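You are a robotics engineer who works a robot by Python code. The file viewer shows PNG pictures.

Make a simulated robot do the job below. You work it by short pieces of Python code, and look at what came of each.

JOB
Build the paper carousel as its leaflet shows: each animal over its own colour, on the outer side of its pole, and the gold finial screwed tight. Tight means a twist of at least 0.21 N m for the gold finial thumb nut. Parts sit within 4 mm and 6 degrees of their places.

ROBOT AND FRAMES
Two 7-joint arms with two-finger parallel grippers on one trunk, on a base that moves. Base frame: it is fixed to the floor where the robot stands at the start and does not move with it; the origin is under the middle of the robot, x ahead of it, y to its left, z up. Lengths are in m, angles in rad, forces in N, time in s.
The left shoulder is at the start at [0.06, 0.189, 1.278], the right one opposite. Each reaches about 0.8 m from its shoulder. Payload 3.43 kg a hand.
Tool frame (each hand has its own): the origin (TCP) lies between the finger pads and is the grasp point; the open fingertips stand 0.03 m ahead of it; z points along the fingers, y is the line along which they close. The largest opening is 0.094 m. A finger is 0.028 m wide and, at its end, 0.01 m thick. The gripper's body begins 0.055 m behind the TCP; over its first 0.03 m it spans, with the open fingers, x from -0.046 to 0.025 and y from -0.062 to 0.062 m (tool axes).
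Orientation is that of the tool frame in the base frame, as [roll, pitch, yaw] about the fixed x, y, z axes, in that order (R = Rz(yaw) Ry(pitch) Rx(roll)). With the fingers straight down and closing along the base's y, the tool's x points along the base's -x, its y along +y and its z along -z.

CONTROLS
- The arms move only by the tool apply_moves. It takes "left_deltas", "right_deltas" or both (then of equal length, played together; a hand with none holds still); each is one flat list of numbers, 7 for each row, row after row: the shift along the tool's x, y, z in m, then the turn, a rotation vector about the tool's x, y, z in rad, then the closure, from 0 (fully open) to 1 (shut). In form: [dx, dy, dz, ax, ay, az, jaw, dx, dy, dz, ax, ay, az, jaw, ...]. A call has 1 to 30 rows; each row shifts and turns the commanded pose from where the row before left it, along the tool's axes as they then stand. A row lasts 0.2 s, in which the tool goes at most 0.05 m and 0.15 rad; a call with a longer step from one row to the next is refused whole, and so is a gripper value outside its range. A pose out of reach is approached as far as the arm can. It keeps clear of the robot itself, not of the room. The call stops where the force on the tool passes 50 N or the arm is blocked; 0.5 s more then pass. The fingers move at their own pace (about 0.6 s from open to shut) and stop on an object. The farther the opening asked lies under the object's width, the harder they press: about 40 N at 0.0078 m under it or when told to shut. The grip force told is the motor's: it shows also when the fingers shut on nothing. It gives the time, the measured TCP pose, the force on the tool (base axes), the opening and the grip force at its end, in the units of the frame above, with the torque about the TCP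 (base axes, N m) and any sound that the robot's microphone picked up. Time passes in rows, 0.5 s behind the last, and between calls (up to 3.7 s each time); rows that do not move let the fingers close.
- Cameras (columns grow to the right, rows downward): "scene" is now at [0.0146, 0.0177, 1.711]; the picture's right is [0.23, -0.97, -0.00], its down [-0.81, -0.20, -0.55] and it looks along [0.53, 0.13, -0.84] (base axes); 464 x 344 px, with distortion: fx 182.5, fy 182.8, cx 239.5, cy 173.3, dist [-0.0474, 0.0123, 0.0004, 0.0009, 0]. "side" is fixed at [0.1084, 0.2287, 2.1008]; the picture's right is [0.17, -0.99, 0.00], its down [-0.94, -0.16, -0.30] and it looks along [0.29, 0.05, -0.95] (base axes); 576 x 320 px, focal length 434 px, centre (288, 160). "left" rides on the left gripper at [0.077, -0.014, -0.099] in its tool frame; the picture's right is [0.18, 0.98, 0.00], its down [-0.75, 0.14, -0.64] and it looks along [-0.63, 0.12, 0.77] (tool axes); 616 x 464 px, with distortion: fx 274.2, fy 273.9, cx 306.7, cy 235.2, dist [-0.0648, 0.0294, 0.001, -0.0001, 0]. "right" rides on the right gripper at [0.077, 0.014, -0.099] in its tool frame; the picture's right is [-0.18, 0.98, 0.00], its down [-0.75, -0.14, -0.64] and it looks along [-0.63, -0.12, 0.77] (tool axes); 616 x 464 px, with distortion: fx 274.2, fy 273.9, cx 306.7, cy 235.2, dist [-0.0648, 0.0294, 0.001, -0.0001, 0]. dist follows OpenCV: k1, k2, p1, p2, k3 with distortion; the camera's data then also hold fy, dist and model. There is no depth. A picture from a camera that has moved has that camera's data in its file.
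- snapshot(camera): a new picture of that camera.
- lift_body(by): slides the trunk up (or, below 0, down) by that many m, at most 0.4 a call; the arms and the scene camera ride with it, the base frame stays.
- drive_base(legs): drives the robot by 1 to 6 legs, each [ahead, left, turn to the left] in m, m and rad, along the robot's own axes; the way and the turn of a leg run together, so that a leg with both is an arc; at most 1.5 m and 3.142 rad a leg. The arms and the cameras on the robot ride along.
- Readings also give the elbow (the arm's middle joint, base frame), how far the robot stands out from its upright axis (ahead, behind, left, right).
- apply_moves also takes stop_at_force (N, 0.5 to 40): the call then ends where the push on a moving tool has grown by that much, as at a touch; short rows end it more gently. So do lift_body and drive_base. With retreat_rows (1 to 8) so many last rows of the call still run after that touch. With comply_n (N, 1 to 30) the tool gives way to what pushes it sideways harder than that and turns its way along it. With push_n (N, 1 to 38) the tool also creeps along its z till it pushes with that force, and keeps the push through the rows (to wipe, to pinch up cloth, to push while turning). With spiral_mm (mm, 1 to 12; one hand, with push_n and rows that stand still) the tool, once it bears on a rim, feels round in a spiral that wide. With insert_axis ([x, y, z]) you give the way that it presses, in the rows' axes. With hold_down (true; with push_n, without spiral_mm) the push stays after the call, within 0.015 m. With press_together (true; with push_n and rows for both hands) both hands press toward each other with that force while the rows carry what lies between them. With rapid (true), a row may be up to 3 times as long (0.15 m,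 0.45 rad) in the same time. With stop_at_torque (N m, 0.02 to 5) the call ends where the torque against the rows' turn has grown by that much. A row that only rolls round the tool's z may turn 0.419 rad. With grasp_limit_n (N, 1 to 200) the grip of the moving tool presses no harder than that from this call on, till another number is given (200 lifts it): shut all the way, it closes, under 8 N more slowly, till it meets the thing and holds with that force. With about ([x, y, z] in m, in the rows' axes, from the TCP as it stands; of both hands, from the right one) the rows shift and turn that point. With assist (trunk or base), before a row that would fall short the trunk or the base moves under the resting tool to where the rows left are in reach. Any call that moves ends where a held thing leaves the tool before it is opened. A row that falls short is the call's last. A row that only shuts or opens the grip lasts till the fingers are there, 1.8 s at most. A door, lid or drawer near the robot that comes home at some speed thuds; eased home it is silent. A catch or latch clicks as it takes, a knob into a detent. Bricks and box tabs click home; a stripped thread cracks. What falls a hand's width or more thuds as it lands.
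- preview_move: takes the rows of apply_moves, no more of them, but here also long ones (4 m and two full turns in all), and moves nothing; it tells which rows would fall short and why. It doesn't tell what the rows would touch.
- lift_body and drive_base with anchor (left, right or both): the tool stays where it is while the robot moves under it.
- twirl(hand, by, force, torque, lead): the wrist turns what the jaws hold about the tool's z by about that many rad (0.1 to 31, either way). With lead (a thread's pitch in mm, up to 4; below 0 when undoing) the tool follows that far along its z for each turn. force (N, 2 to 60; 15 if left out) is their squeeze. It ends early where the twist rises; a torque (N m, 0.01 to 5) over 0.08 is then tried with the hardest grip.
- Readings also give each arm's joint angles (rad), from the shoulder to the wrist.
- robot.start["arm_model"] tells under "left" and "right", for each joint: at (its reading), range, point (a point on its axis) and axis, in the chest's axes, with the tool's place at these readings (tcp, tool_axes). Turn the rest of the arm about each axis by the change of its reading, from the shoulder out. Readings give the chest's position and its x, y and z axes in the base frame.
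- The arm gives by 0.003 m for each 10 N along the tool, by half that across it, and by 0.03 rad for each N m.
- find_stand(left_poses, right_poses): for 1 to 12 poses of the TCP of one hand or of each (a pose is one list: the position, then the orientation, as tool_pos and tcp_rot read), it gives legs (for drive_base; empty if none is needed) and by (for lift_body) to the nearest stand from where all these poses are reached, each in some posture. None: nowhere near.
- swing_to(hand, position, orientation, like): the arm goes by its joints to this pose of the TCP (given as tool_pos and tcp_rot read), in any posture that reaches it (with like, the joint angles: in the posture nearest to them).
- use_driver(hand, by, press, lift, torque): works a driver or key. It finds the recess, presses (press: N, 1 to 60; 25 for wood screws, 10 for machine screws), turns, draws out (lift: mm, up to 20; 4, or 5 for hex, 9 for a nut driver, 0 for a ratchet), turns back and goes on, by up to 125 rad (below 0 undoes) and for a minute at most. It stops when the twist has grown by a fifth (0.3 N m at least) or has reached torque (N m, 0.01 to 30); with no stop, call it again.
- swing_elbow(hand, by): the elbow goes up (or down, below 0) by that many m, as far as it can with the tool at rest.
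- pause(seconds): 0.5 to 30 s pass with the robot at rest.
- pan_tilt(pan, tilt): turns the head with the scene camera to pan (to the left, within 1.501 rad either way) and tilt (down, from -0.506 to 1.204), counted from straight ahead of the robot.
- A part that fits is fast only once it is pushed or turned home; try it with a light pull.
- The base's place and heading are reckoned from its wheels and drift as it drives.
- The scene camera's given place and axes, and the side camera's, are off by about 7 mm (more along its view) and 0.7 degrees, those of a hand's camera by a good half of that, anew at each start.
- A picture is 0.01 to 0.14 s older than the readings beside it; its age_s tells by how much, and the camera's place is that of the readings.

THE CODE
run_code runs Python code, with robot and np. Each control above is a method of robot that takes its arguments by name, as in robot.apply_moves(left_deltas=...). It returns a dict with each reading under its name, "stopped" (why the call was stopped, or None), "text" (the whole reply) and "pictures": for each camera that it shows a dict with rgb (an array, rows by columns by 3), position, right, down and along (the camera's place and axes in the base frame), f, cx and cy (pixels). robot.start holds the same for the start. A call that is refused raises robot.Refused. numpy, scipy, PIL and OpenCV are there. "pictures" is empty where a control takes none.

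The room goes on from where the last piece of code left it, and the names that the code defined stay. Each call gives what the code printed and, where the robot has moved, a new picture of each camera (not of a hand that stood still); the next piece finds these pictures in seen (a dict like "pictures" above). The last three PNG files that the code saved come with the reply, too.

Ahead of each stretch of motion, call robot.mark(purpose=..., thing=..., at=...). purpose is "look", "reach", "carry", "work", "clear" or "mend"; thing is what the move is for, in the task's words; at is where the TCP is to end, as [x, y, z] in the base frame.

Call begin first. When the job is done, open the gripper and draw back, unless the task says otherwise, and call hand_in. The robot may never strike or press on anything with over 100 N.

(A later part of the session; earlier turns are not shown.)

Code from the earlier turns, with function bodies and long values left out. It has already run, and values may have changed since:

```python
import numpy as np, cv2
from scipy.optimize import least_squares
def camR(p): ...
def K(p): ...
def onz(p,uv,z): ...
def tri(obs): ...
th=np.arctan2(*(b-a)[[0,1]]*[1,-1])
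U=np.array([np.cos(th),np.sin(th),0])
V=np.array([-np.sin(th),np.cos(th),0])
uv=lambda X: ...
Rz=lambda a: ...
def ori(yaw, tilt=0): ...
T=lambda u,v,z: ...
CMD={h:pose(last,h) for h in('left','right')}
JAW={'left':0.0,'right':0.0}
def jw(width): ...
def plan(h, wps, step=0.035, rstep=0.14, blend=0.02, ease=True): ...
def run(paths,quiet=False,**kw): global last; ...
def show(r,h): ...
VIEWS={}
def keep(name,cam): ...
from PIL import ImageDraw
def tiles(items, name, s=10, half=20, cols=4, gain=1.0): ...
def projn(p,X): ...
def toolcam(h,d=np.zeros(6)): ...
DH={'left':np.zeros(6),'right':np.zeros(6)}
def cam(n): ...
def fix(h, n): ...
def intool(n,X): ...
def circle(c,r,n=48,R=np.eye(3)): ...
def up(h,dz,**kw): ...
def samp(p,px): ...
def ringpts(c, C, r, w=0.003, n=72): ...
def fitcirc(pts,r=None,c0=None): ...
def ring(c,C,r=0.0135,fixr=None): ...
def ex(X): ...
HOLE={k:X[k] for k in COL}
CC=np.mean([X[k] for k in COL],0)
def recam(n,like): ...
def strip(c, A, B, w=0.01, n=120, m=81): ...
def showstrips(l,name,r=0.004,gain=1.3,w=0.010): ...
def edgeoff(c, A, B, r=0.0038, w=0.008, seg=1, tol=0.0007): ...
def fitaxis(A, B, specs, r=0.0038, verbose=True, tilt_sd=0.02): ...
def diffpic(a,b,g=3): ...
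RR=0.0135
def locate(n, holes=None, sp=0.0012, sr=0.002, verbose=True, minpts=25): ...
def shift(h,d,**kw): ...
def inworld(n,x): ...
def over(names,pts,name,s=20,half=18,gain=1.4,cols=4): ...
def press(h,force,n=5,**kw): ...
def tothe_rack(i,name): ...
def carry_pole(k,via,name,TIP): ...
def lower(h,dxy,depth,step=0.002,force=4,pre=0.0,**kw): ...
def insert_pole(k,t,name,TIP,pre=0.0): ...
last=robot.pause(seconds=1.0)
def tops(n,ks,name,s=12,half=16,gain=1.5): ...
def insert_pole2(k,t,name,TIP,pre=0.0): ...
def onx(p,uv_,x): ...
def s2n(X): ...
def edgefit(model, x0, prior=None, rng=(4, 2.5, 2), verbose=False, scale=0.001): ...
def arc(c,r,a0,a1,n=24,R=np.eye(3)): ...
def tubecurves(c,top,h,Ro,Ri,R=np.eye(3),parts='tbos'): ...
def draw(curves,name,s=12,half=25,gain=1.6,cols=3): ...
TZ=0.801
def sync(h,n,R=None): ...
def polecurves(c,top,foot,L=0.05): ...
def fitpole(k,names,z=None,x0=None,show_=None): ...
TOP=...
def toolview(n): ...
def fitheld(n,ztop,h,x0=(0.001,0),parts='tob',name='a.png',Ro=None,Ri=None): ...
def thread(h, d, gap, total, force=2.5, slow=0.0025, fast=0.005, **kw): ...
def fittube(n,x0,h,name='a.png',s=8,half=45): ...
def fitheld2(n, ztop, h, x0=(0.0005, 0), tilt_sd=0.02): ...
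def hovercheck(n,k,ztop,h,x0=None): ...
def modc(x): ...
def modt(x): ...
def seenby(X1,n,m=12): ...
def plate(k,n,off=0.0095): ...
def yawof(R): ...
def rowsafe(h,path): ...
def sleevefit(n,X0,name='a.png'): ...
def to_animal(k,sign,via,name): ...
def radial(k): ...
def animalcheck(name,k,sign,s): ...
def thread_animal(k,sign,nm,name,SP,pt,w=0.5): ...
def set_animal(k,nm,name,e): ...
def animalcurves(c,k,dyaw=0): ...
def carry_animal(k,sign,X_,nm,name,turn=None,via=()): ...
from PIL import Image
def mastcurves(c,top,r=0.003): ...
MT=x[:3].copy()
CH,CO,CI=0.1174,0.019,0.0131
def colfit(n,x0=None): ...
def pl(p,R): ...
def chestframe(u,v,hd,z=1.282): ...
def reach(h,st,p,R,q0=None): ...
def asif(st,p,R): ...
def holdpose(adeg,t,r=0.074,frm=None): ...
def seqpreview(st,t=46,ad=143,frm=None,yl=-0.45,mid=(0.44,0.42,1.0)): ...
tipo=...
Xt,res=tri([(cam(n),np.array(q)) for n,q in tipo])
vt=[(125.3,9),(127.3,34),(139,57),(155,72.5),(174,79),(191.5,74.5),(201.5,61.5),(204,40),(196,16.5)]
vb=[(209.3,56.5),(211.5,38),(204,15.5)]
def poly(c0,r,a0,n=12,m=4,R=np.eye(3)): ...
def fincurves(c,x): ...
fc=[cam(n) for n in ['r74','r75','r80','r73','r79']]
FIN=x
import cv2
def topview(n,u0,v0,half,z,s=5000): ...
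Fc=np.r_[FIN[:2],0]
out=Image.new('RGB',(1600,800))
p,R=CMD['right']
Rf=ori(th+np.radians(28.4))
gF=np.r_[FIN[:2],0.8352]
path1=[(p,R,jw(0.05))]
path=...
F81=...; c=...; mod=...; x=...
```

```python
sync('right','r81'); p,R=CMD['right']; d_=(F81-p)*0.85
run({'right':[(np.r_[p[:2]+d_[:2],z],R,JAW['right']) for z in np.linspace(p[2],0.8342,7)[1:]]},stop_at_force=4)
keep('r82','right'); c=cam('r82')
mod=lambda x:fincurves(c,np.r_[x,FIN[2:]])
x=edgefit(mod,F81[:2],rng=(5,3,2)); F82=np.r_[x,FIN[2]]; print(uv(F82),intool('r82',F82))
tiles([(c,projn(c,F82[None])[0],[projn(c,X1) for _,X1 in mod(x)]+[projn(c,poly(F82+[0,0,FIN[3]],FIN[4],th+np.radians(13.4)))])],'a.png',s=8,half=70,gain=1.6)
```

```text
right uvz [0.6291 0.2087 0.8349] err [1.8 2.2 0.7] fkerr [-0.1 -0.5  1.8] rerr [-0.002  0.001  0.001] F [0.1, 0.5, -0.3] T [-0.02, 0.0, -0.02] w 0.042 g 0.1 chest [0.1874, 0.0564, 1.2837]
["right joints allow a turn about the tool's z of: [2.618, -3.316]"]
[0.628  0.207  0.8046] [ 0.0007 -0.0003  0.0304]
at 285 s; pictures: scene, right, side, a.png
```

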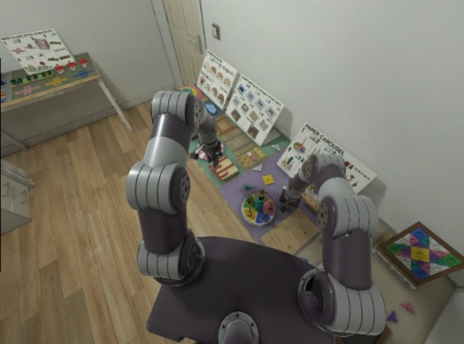

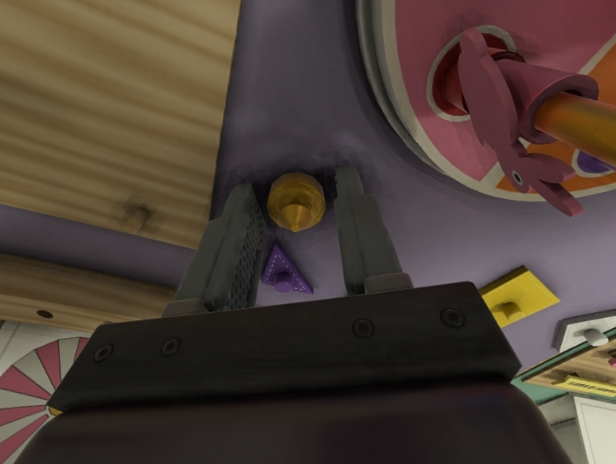

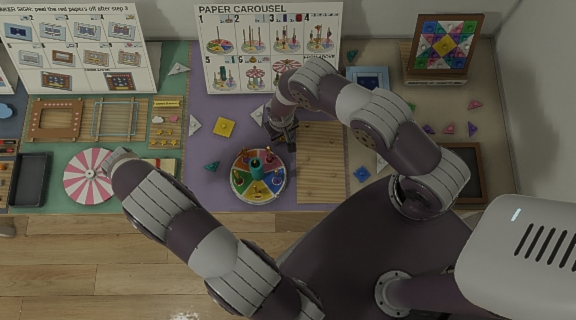

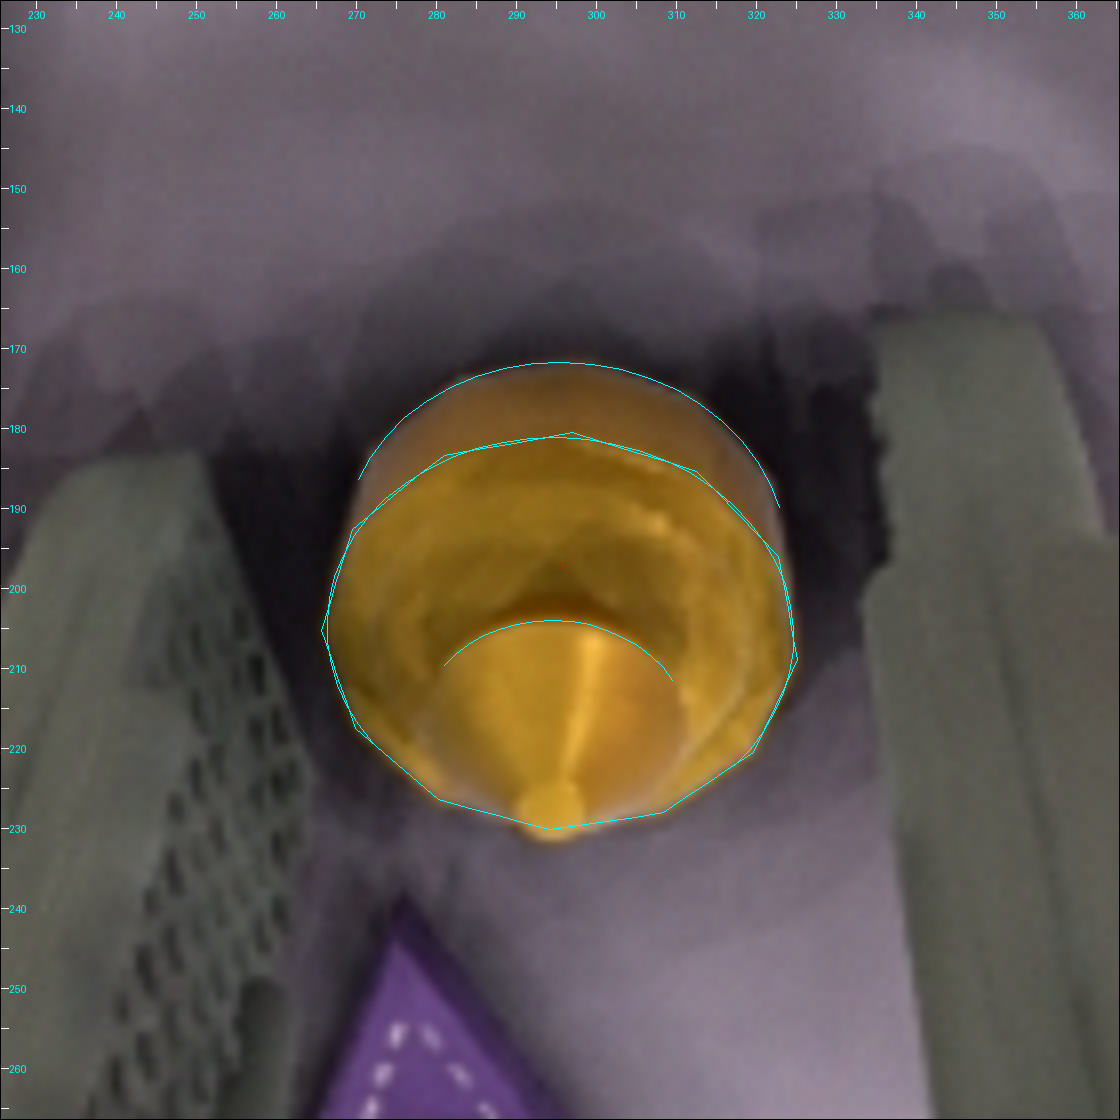

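```python
import linecache
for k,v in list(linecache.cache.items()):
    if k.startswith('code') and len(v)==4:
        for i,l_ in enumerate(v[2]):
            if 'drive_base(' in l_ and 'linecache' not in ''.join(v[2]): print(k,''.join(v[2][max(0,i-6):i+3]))
ST=(0.10,0.39,-0.12)
t=toolcam('right',DH['right'])
def simview(p,R,pts):
    q=dict(t); q['position']=p+R@t['position']; q['right'],q['down'],q['along']=(R@camR(t)).T; return q,projn(q,np.array(pts))
im=Image.fromarray(VIEWS['r82']['rgb']).resize((1232,928)); d_=ImageDraw.Draw(im)
WP,WR=T(0.50,0.09,1.08),ori(th+np.radians(62),np.radians(28))
for cv_,col in [(circle(CC,0.083),'white'),(circle(np.r_[CC[:2],0.995],0.088),'red'),(circle(np.r_[CC[:2],1.012],0.0125),'yellow'),(np.array([CC,MT]),'cyan')]+[(circle(HOLE[k],RR),'lime') for k in HOLE]:
    d_.line([tuple(2*a_) for a_ in simview(WP,WR,cv_)[1]],fill=col,width=2)
im.save('a.png'); print(uv(simview(WP,WR,[CC])[0]['position']), uv(asif(ST,WP,WR)[0]))
```

```text
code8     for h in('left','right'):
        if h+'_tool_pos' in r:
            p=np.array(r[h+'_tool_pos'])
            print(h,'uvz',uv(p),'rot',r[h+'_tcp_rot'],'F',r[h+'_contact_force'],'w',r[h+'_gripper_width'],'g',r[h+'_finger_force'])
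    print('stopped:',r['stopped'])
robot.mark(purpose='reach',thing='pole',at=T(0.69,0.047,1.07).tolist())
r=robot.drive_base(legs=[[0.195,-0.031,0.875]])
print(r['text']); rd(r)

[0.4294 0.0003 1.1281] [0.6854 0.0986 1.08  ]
at 285 s; pictures: a.png
```

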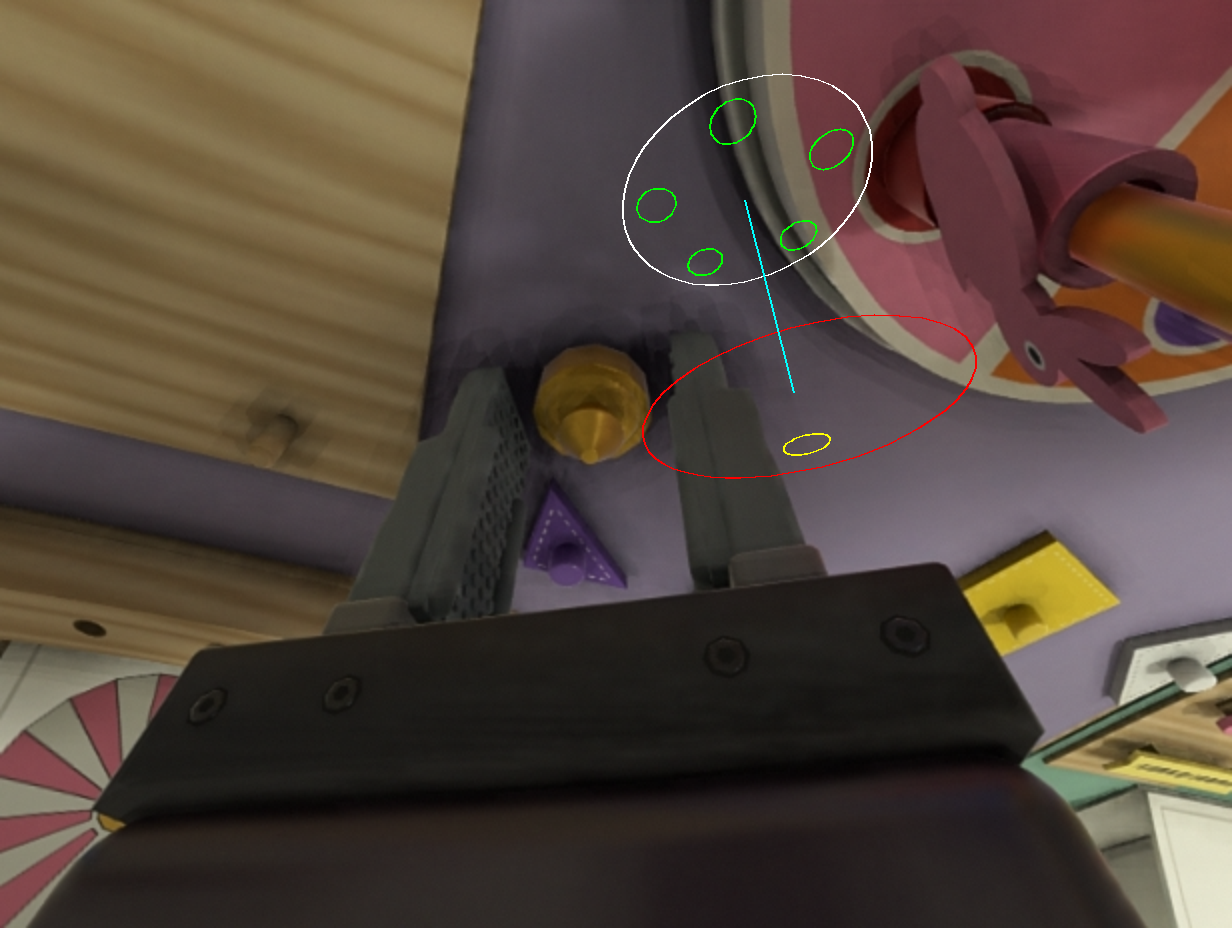

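```python
sync('right','r82'); p,R=CMD['right']; q=p+R@[0.0006,-0.0002,0.001]
wp,wR=asif(ST,WP,WR)
CMD0=dict(CMD); J0=dict(JAW)
robot.mark(purpose='reach',thing='gold finial',at=q.tolist())
run({'right':[(q,R,JAW['right']),(q,R,1.0)]},grasp_limit_n=16,quiet=True); print('width',last['right_gripper_width'],last['right_finger_force'],last['right_contact_force'])
keep('r83','right')
path=plan('right',[(q+[0,0,0.05],R),(T(0.645,0.18,0.98),ori(th+0.9,0.12)),(wp,wR)],0.03)
if last['right_gripper_width']>0.025 and rowsafe('right',path):
    robot.mark(purpose='carry',thing='gold finial',at=wp.tolist())
    run({'right':path}); keep('r84','right'); keep('l84','left')
    tiles([(cam('r83'),(295,200)),(cam('r84'),(295,200))],'a.png',s=7,half=55,gain=1.6)
```

```text
width 0.0279 15.2 [-0.4, 0.7, 0.3]
right uvz [0.6862 0.099  1.0794] err [ 0.6  0.5 -0.6] fkerr [-0.5 -1.7 -0.2] rerr [0.001 0.004 0.   ] F [0.4, -0.1, -1.4] T [-0.01, 0.02, -0.03] w 0.0279 g 15.8 chest [0.1866, 0.0552, 1.2827]
["right joints allow a turn about the tool's z of: [5.411, -0.873]"]
at 290 s; pictures: scene, right, side, a.png
```

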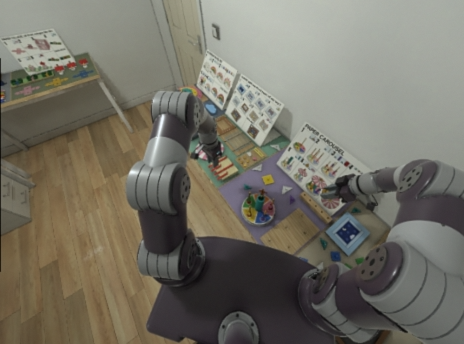

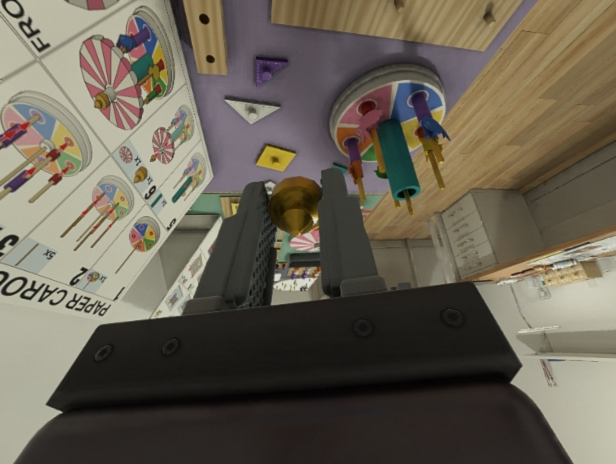

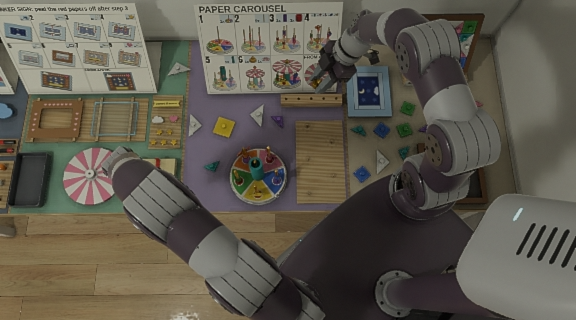

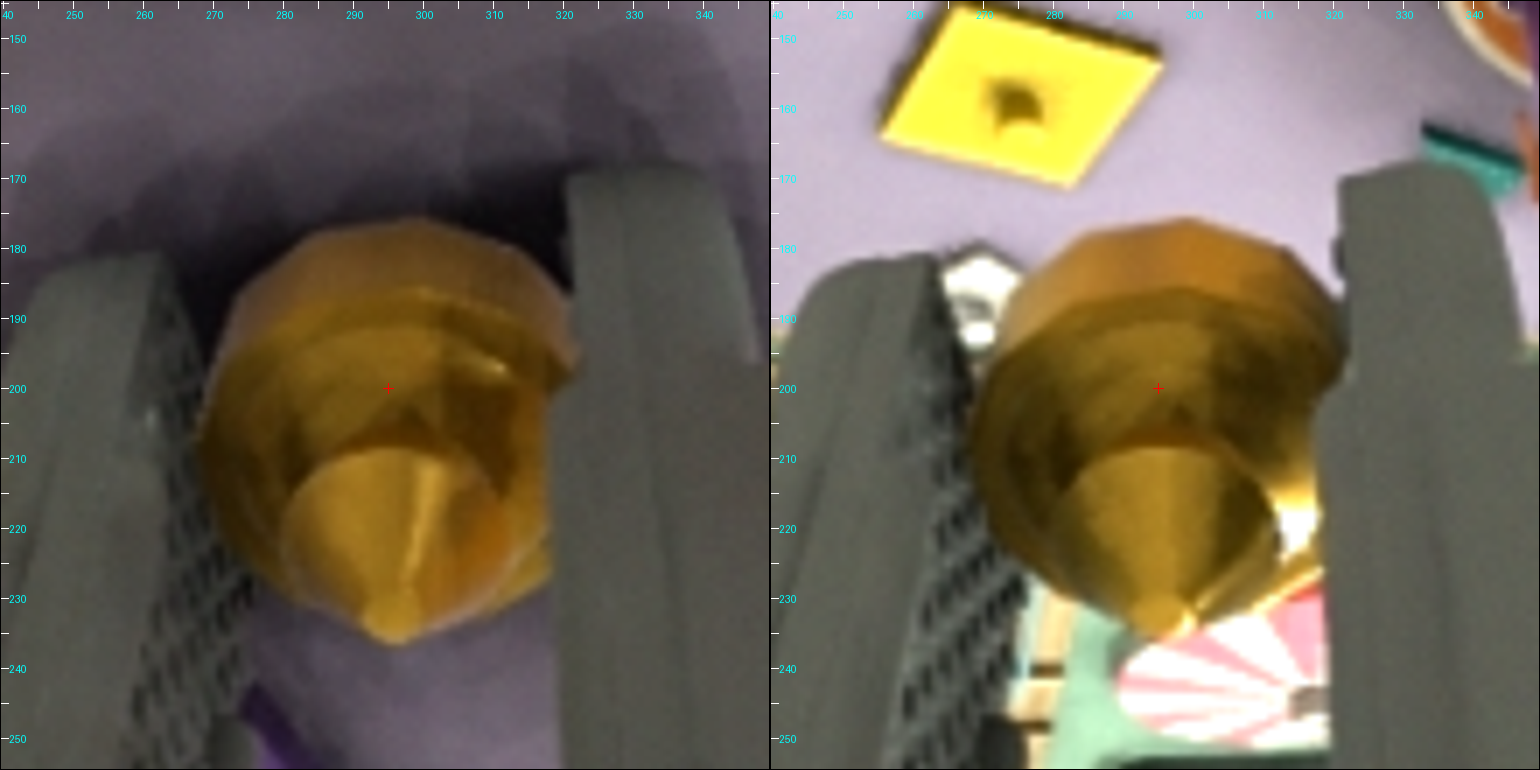

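```python
K0=T(0.52,0.79,0.834); kn=['r74','r78','r80','l84','r75','r79']
tiles([(cam(n),projn(cam(n),K0[None])[0]) for n in kn],'a.png',s=10,half=24,cols=3,gain=1.1)
tiles([(cam('l84'),(440,218))],'b.png',s=8,half=70,gain=1.0)
xyh=last['robot x, y, heading']; dth=th+ST[2]-xyh[2]; dl=Rz(xyh[2]).T@(T(ST[0],ST[1],0)-[xyh[0],xyh[1],0])
Vm=np.array([[np.sin(dth),-(1-np.cos(dth))],[1-np.cos(dth),np.sin(dth)]])/dth; leg=list(np.linalg.solve(Vm,dl[:2]))+[dth]; print(xyh,leg,last['right_elbow'],last['stands out'])
```

```text
[0.1853, 0.0529, 0.857] [np.float64(0.014932418744013501), np.float64(0.39152245886301373), np.float64(-0.8017803759156074)] [0.5325, 0.0524, 1.4563] [0.54, 0.265, 0.311, 0.401]
at 290 s; pictures: a.png, b.png
```

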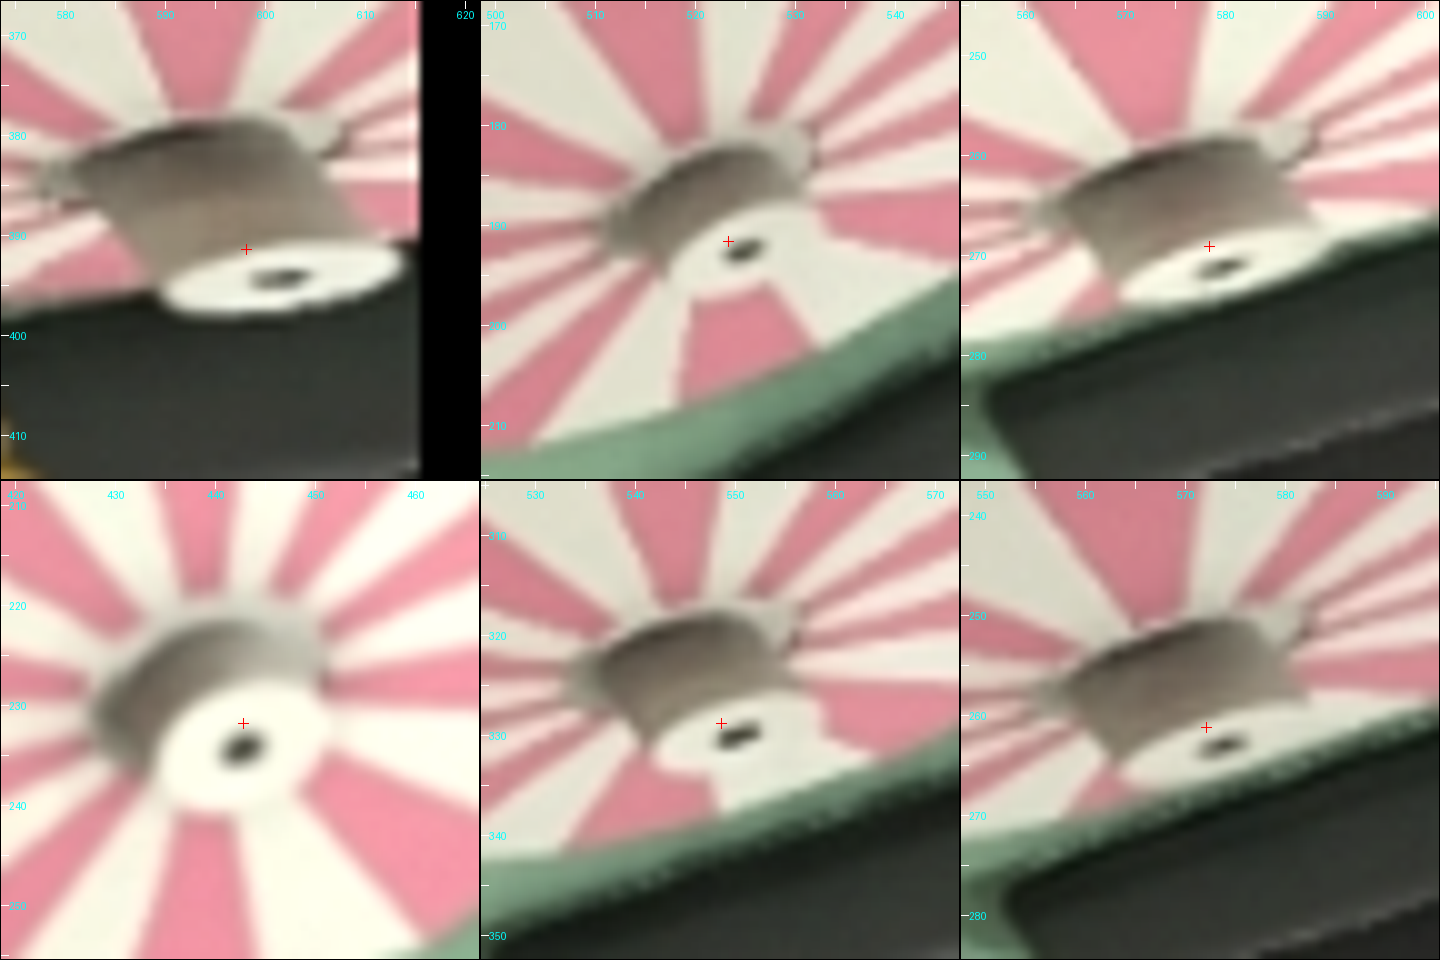

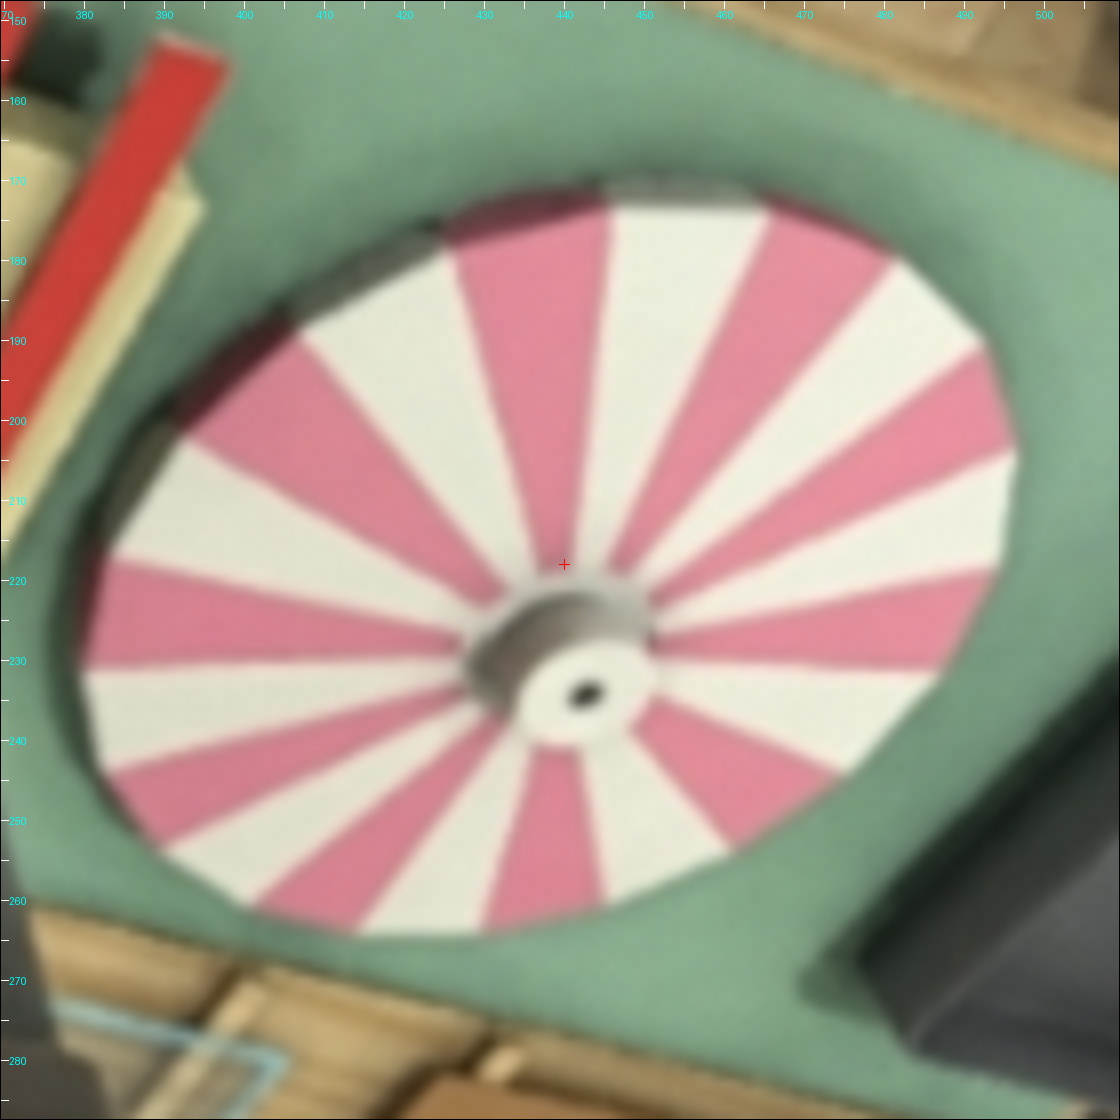

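```python
locate('l84')
Kt,res=tri([(cam(n),np.array(q)) for n,q in zip(kn,[(601.5,394.3),(524.7,192.4),(579.5,271),(442.7,234.2),(550.3,330),(574,263)])]); print(uv(Kt),res)
c=cam('l84'); rim=[(425.5,178),(446,173),(465.5,173.5),(481.5,179.5),(492.3,190.5),(496.5,203.5),(494.5,218.3),(487,231.5),(475,244.3),(461,254),(445.3,260.7),(429.5,264),(413.7,264),(400.3,261),(389.3,254),(382.3,244.5),(379.7,231.3),(383,217),(392.5,202),(407,188.5)]
for z in (0.812,0.816,0.82,0.824):
    Q=np.array([onz(c,q,z) for q in rim]); s=least_squares(lambda x:np.linalg.norm(Q[:,:2]-x[:2],axis=1)-x[2],np.r_[Kt[:2],0.09]); ang=np.degrees(np.arctan2(*(Q[:,:2]-s.x[:2]).T[::-1])-th)
    print(z,uv(np.r_[s.x[:2],0]),round(s.x[2],4),np.round(ang[:4],1),np.round(np.mean(ang%18),1),uv(onz(c,(442.7,234.2),Kt[2])))
# leaflet plane from the finial tips drawn on it
tiles([(cam('r75'),(105,275)),(cam('r84'),(110,75)),(cam('r79'),(110,290)),(cam('r73'),(110,265))],'a.png',s=5,half=70,cols=2,gain=1.5)
```

```text
l84 corr [-0.6 -1.  -0.2 -1.1  0.6  2.9] n 131 med 0.04
[0.519  0.7873 0.8383] [[-0.3, -0.1], [-0.4, 0.1], [0.7, 0.0], [0.0, -0.4], [0.1, 0.3], [-0.2, -0.1]]
0.812 [0.5206 0.789  0.    ] 0.0914 [-136.4 -154.2 -172.  -190. ] 7.7 [0.5197 0.7877 0.8383]
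0.816 [0.5184 0.7858 0.    ] 0.0904 [-136.4 -154.2 -172.  -190. ] 7.7 [0.5197 0.7877 0.8383]
0.82 [0.5162 0.7826 0.    ] 0.0893 [-136.4 -154.2 -172.  -190. ] 7.7 [0.5197 0.7877 0.8383]
0.824 [0.5141 0.7793 0.    ] 0.0883 [-136.4 -154.2 -172.  -190. ] 7.7 [0.5197 0.7877 0.8383]
at 290 s; pictures: a.png
```

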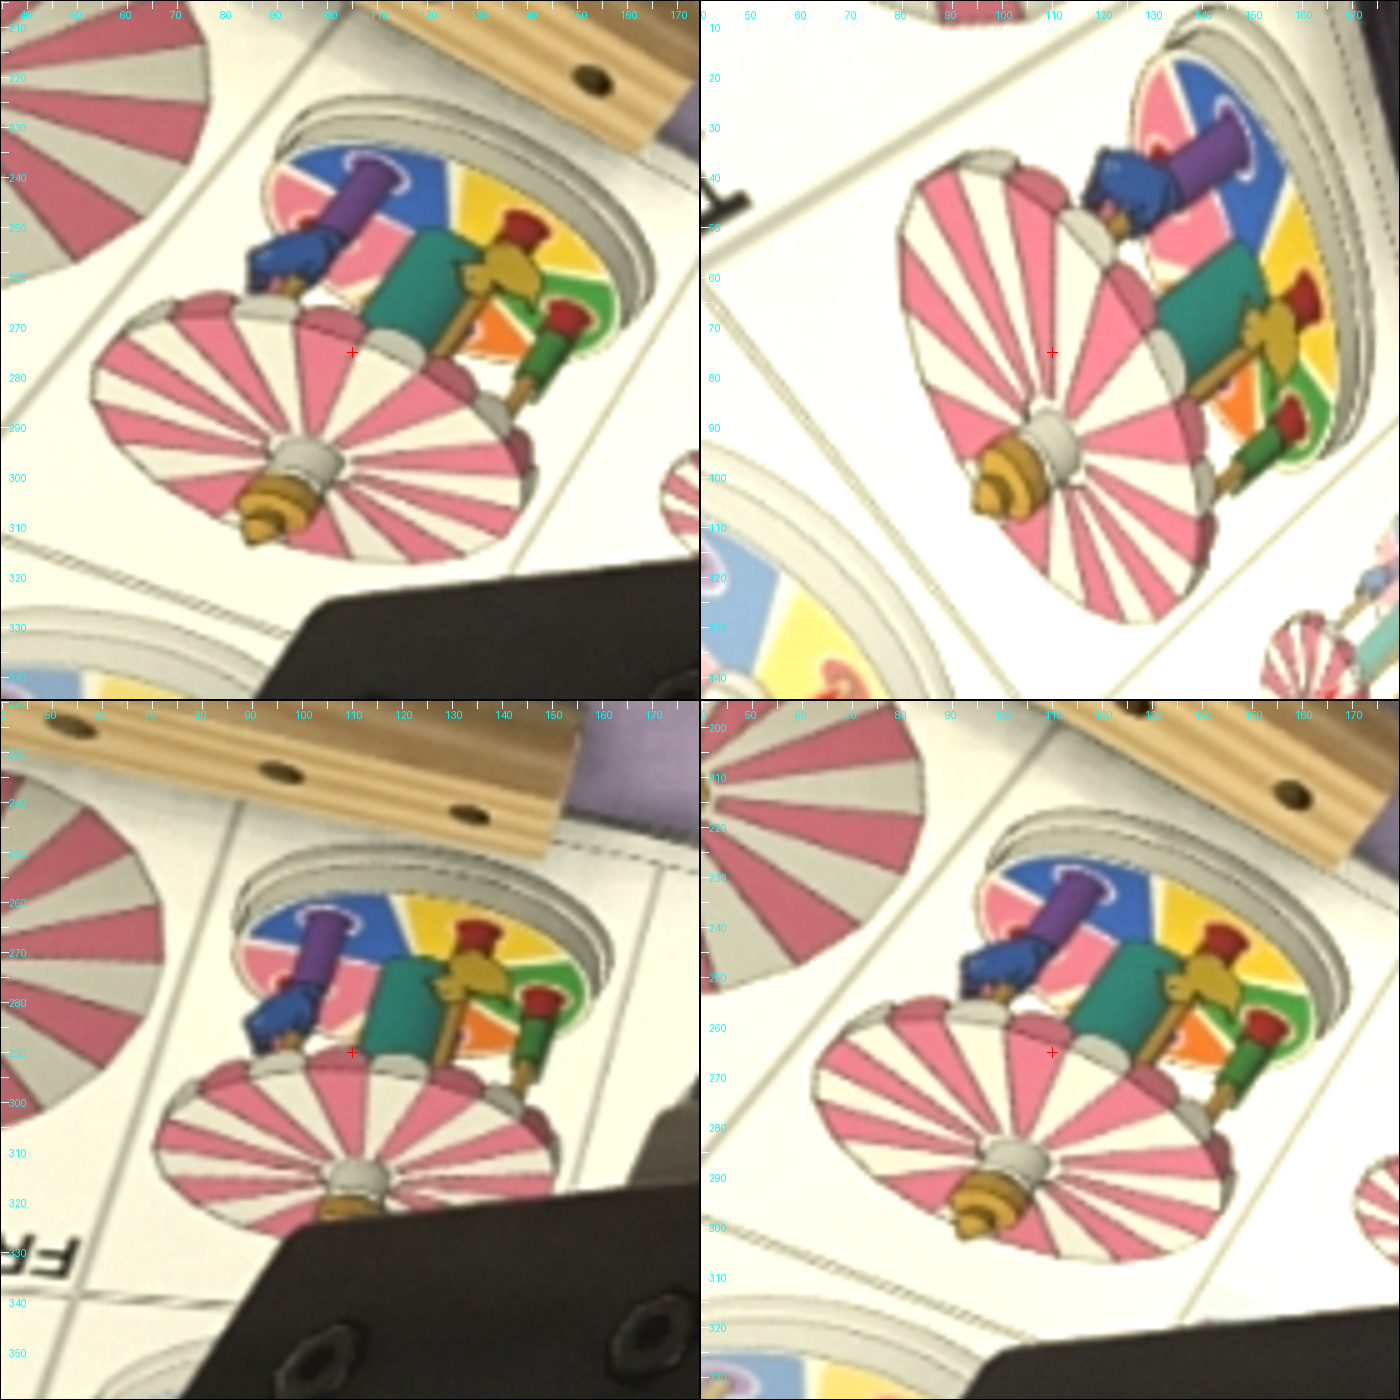

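```python
obs_=[[('r75',(84.8,313)),('r84',(94,106.5)),('r73',(91.7,302))],[('r75',(109.5,238)),('r84',(147,32)),('r73',(116,230.3)),('r79',(104.5,262.5))],[('r75',(148.5,267.5)),('r84',(158.5,88)),('r73',(152.5,259.3)),('r79',(148,279))],[('r75',(53,281)),('r84',(79.2,52)),('r73',(61.3,272)),('r79',(70,306))]]
LPts=[]
for o in obs_:
    X1,res=tri([(cam(n),np.array(q)) for n,q in o]); LPts.append(X1); print(uv(X1),res)
LPts=np.array(LPts); m_=LPts.mean(0); nrm=np.linalg.svd(LPts-m_)[2][2]; nrm*=np.sign(nrm[2]); ex=np.cross([0,0,1],nrm); ex/=np.linalg.norm(ex); ey=np.cross(nrm,ex); print(uv(nrm),uv(ex))
out=Image.new('RGB',(1600,1000))
for i,n in enumerate(['r75','r84']):
    c=cam(n); s=8000; yy,xx=np.meshgrid(0.055-np.arange(1000)/s,-0.058+np.arange(800)/s,indexing='ij'); X1=m_+xx.reshape(-1,1)*ex+yy.reshape(-1,1)*ey
    q=projn(c,X1).reshape(1000,800,2).astype(np.float32); out.paste(Image.fromarray(cv2.remap(np.ascontiguousarray(c['rgb']),q[...,0],q[...,1],cv2.INTER_CUBIC)),(800*i,0))
out.save('a.png')
```

```text
[0.8474 0.1835 0.9116] [[-0.1, -0.1], [0.4, -1.2], [0.0, 1.1]]
[0.8036 0.1592 0.8384] [[0.4, -0.2], [0.6, -1.9], [-0.3, 0.8], [0.6, 0.6]]
[0.8103 0.2141 0.8475] [[-0.2, -0.2], [0.4, -0.9], [0.1, 0.7], [0.4, 0.3]]
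[0.8384 0.14   0.8946] [[0.7, -0.8], [0.2, -8.3], [0.8, -0.8], [2.0, 5.4]]
[-0.8586  0.0029  0.5126] [-0.0033 -1.      0.    ]
at 290 s; pictures: a.png
```

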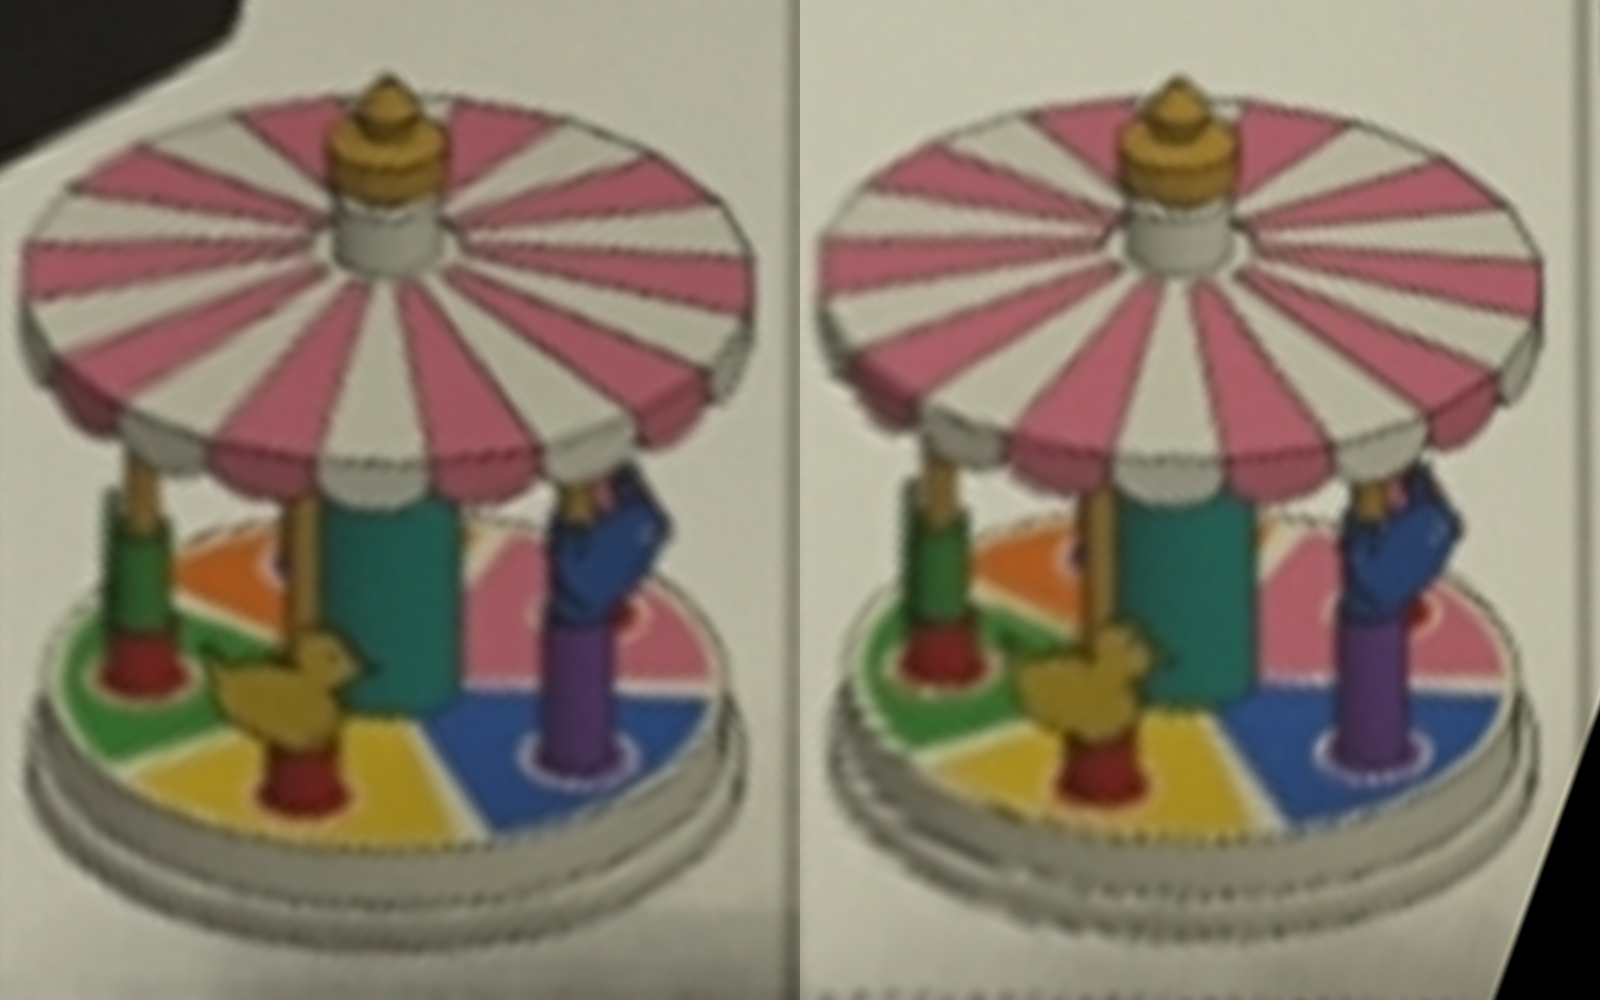

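```python
OLD=dict(HOLE={k:v.copy() for k,v in HOLE.items()},TOP={k:v.copy() for k,v in TOP.items()},CC=CC.copy(),MT=MT.copy(),Kt=Kt.copy(),th=th,U=U.copy(),V=V.copy())
REL={h:(Rz(xyh[2]).T@(CMD[h][0]-[xyh[0],xyh[1],0]),Rz(xyh[2]).T@CMD[h][1]) for h in CMD}
robot.mark(purpose='reach',thing='canopy',at=(Kt+[0,0,0.017]).tolist())
last=robot.drive_base(legs=[[float(a_) for a_ in leg]]); print(last['text'])
x2=last['robot x, y, heading']
for h in CMD: CMD[h]=(np.array([x2[0],x2[1],0])+Rz(x2[2])@REL[h][0],Rz(x2[2])@REL[h][1]); show(last,h)
print(uv(np.r_[x2[:2],0]),x2[2]-th)
keep('r85','right'); keep('l85','left')
```

```text
t: 292.2
left_tool_pos: [0.5025, 0.6978, 1.0531]
left_tcp_rot: [3.139, -0.008, 2.632]
left_contact_force: [0.2, 0.2, 0.2]
left_ft_torque: [0.01, 0.01, -0.01]
left_gripper_width: 0.028
left_finger_force: 0.0
left_joint angles: [0.155, 0.602, 0.497, 1.407, -0.007, 0.635, -0.728]
left_elbow: [0.317, 0.6599, 1.4556]
right_tool_pos: [0.4761, 0.188, 1.079]
right_tcp_rot: [3.139, 0.493, -1.876]
right_contact_force: [-0.8, -0.6, -1.0]
right_ft_torque: [0.0, 0.03, 0.01]
right_gripper_width: 0.0279
right_finger_force: 15.7
right_joint angles: [0.426, 0.117, 1.129, 1.262, 0.714, 0.803, -2.175]
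right_elbow: [0.2692, 0.1598, 1.458]
trunk travel left (down, up): [-0.855, 0.135]
robot x, y, heading: [0.0292, 0.407, 0.072]
stands out: [0.54, 0.252, 0.31, 0.402]
chest position: [0.0315, 0.409, 1.2833]
chest axes: [[0.9977, 0.0675, -0.002], [-0.0675, 0.9977, 0.0012], [0.002, -0.001, 1.0]]
head pan, tilt: [0.237, 0.991]
left uvz [0.6164 0.5995 1.0531] err [ 2.1 -2.4  3.1] fkerr [ 1.3 -1.7  3.6] rerr [0.006 0.006 0.   ] F [0.2, 0.2, 0.2] T [0.01, 0.01, -0.01] w 0.028 g 0.0 chest [0.0315, 0.409, 1.2833]
right uvz [0.5016 0.1021 1.079 ] err [-3.  -0.8 -1. ] fkerr [-3.1 -1.   0.3] rerr [ 0.005  0.001 -0.007] F [-0.8, -0.6, -1.0] T [0.0, 0.03, 0.01] w 0.0279 g 15.7 chest [0.0315, 0.409, 1.2833]
[0.0997 0.3957 0.    ] -0.1032196240843926
at 292 s; pictures: scene, right, left, side
```

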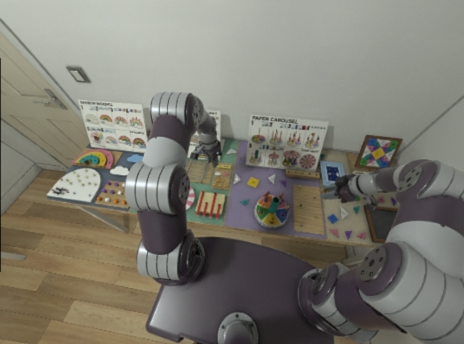

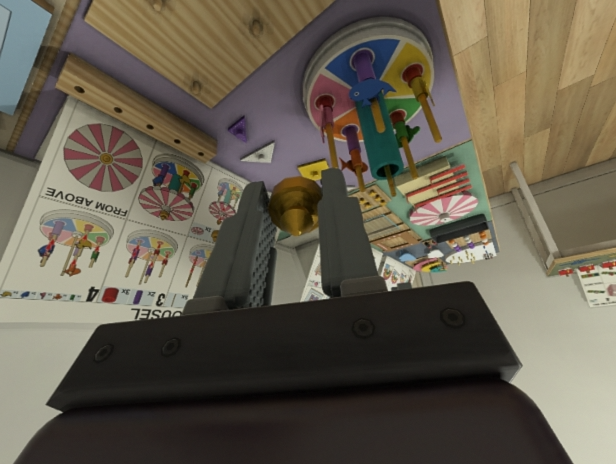

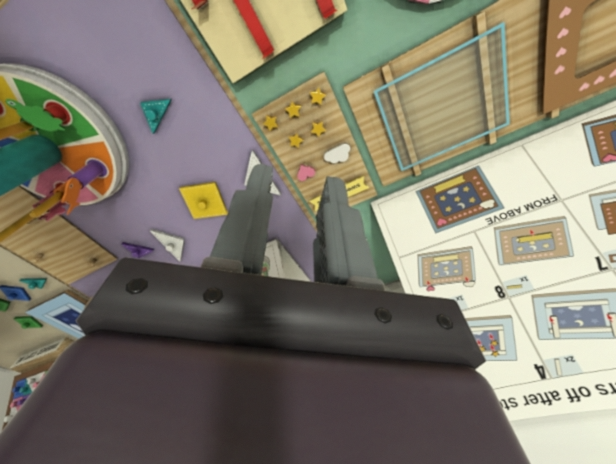

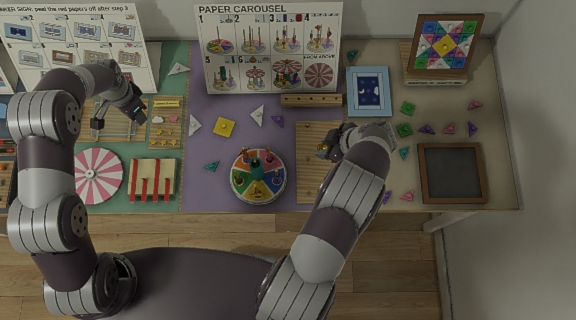

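```python
cr,cl=cam('r85'),cam('l85')
def mapcurves(c): return [projn(c,circle(HOLE[k],RR)) for k in HOLE]+[projn(c,np.array([CC,MT])),projn(c,circle(CC+[0,0,CH],CO)),projn(c,circle(Kt,0.014))]+[projn(c,np.array([HOLE[k],TOP[k]])) for k in HOLE]
tiles([(cr,(385,130),mapcurves(cr))],'a.png',s=6,half=100,gain=1.4); tiles([(cl,(70,150),mapcurves(cl))],'b.png',s=6,half=80,gain=1.3)
```

```text
at 292 s; pictures: a.png, b.png
```

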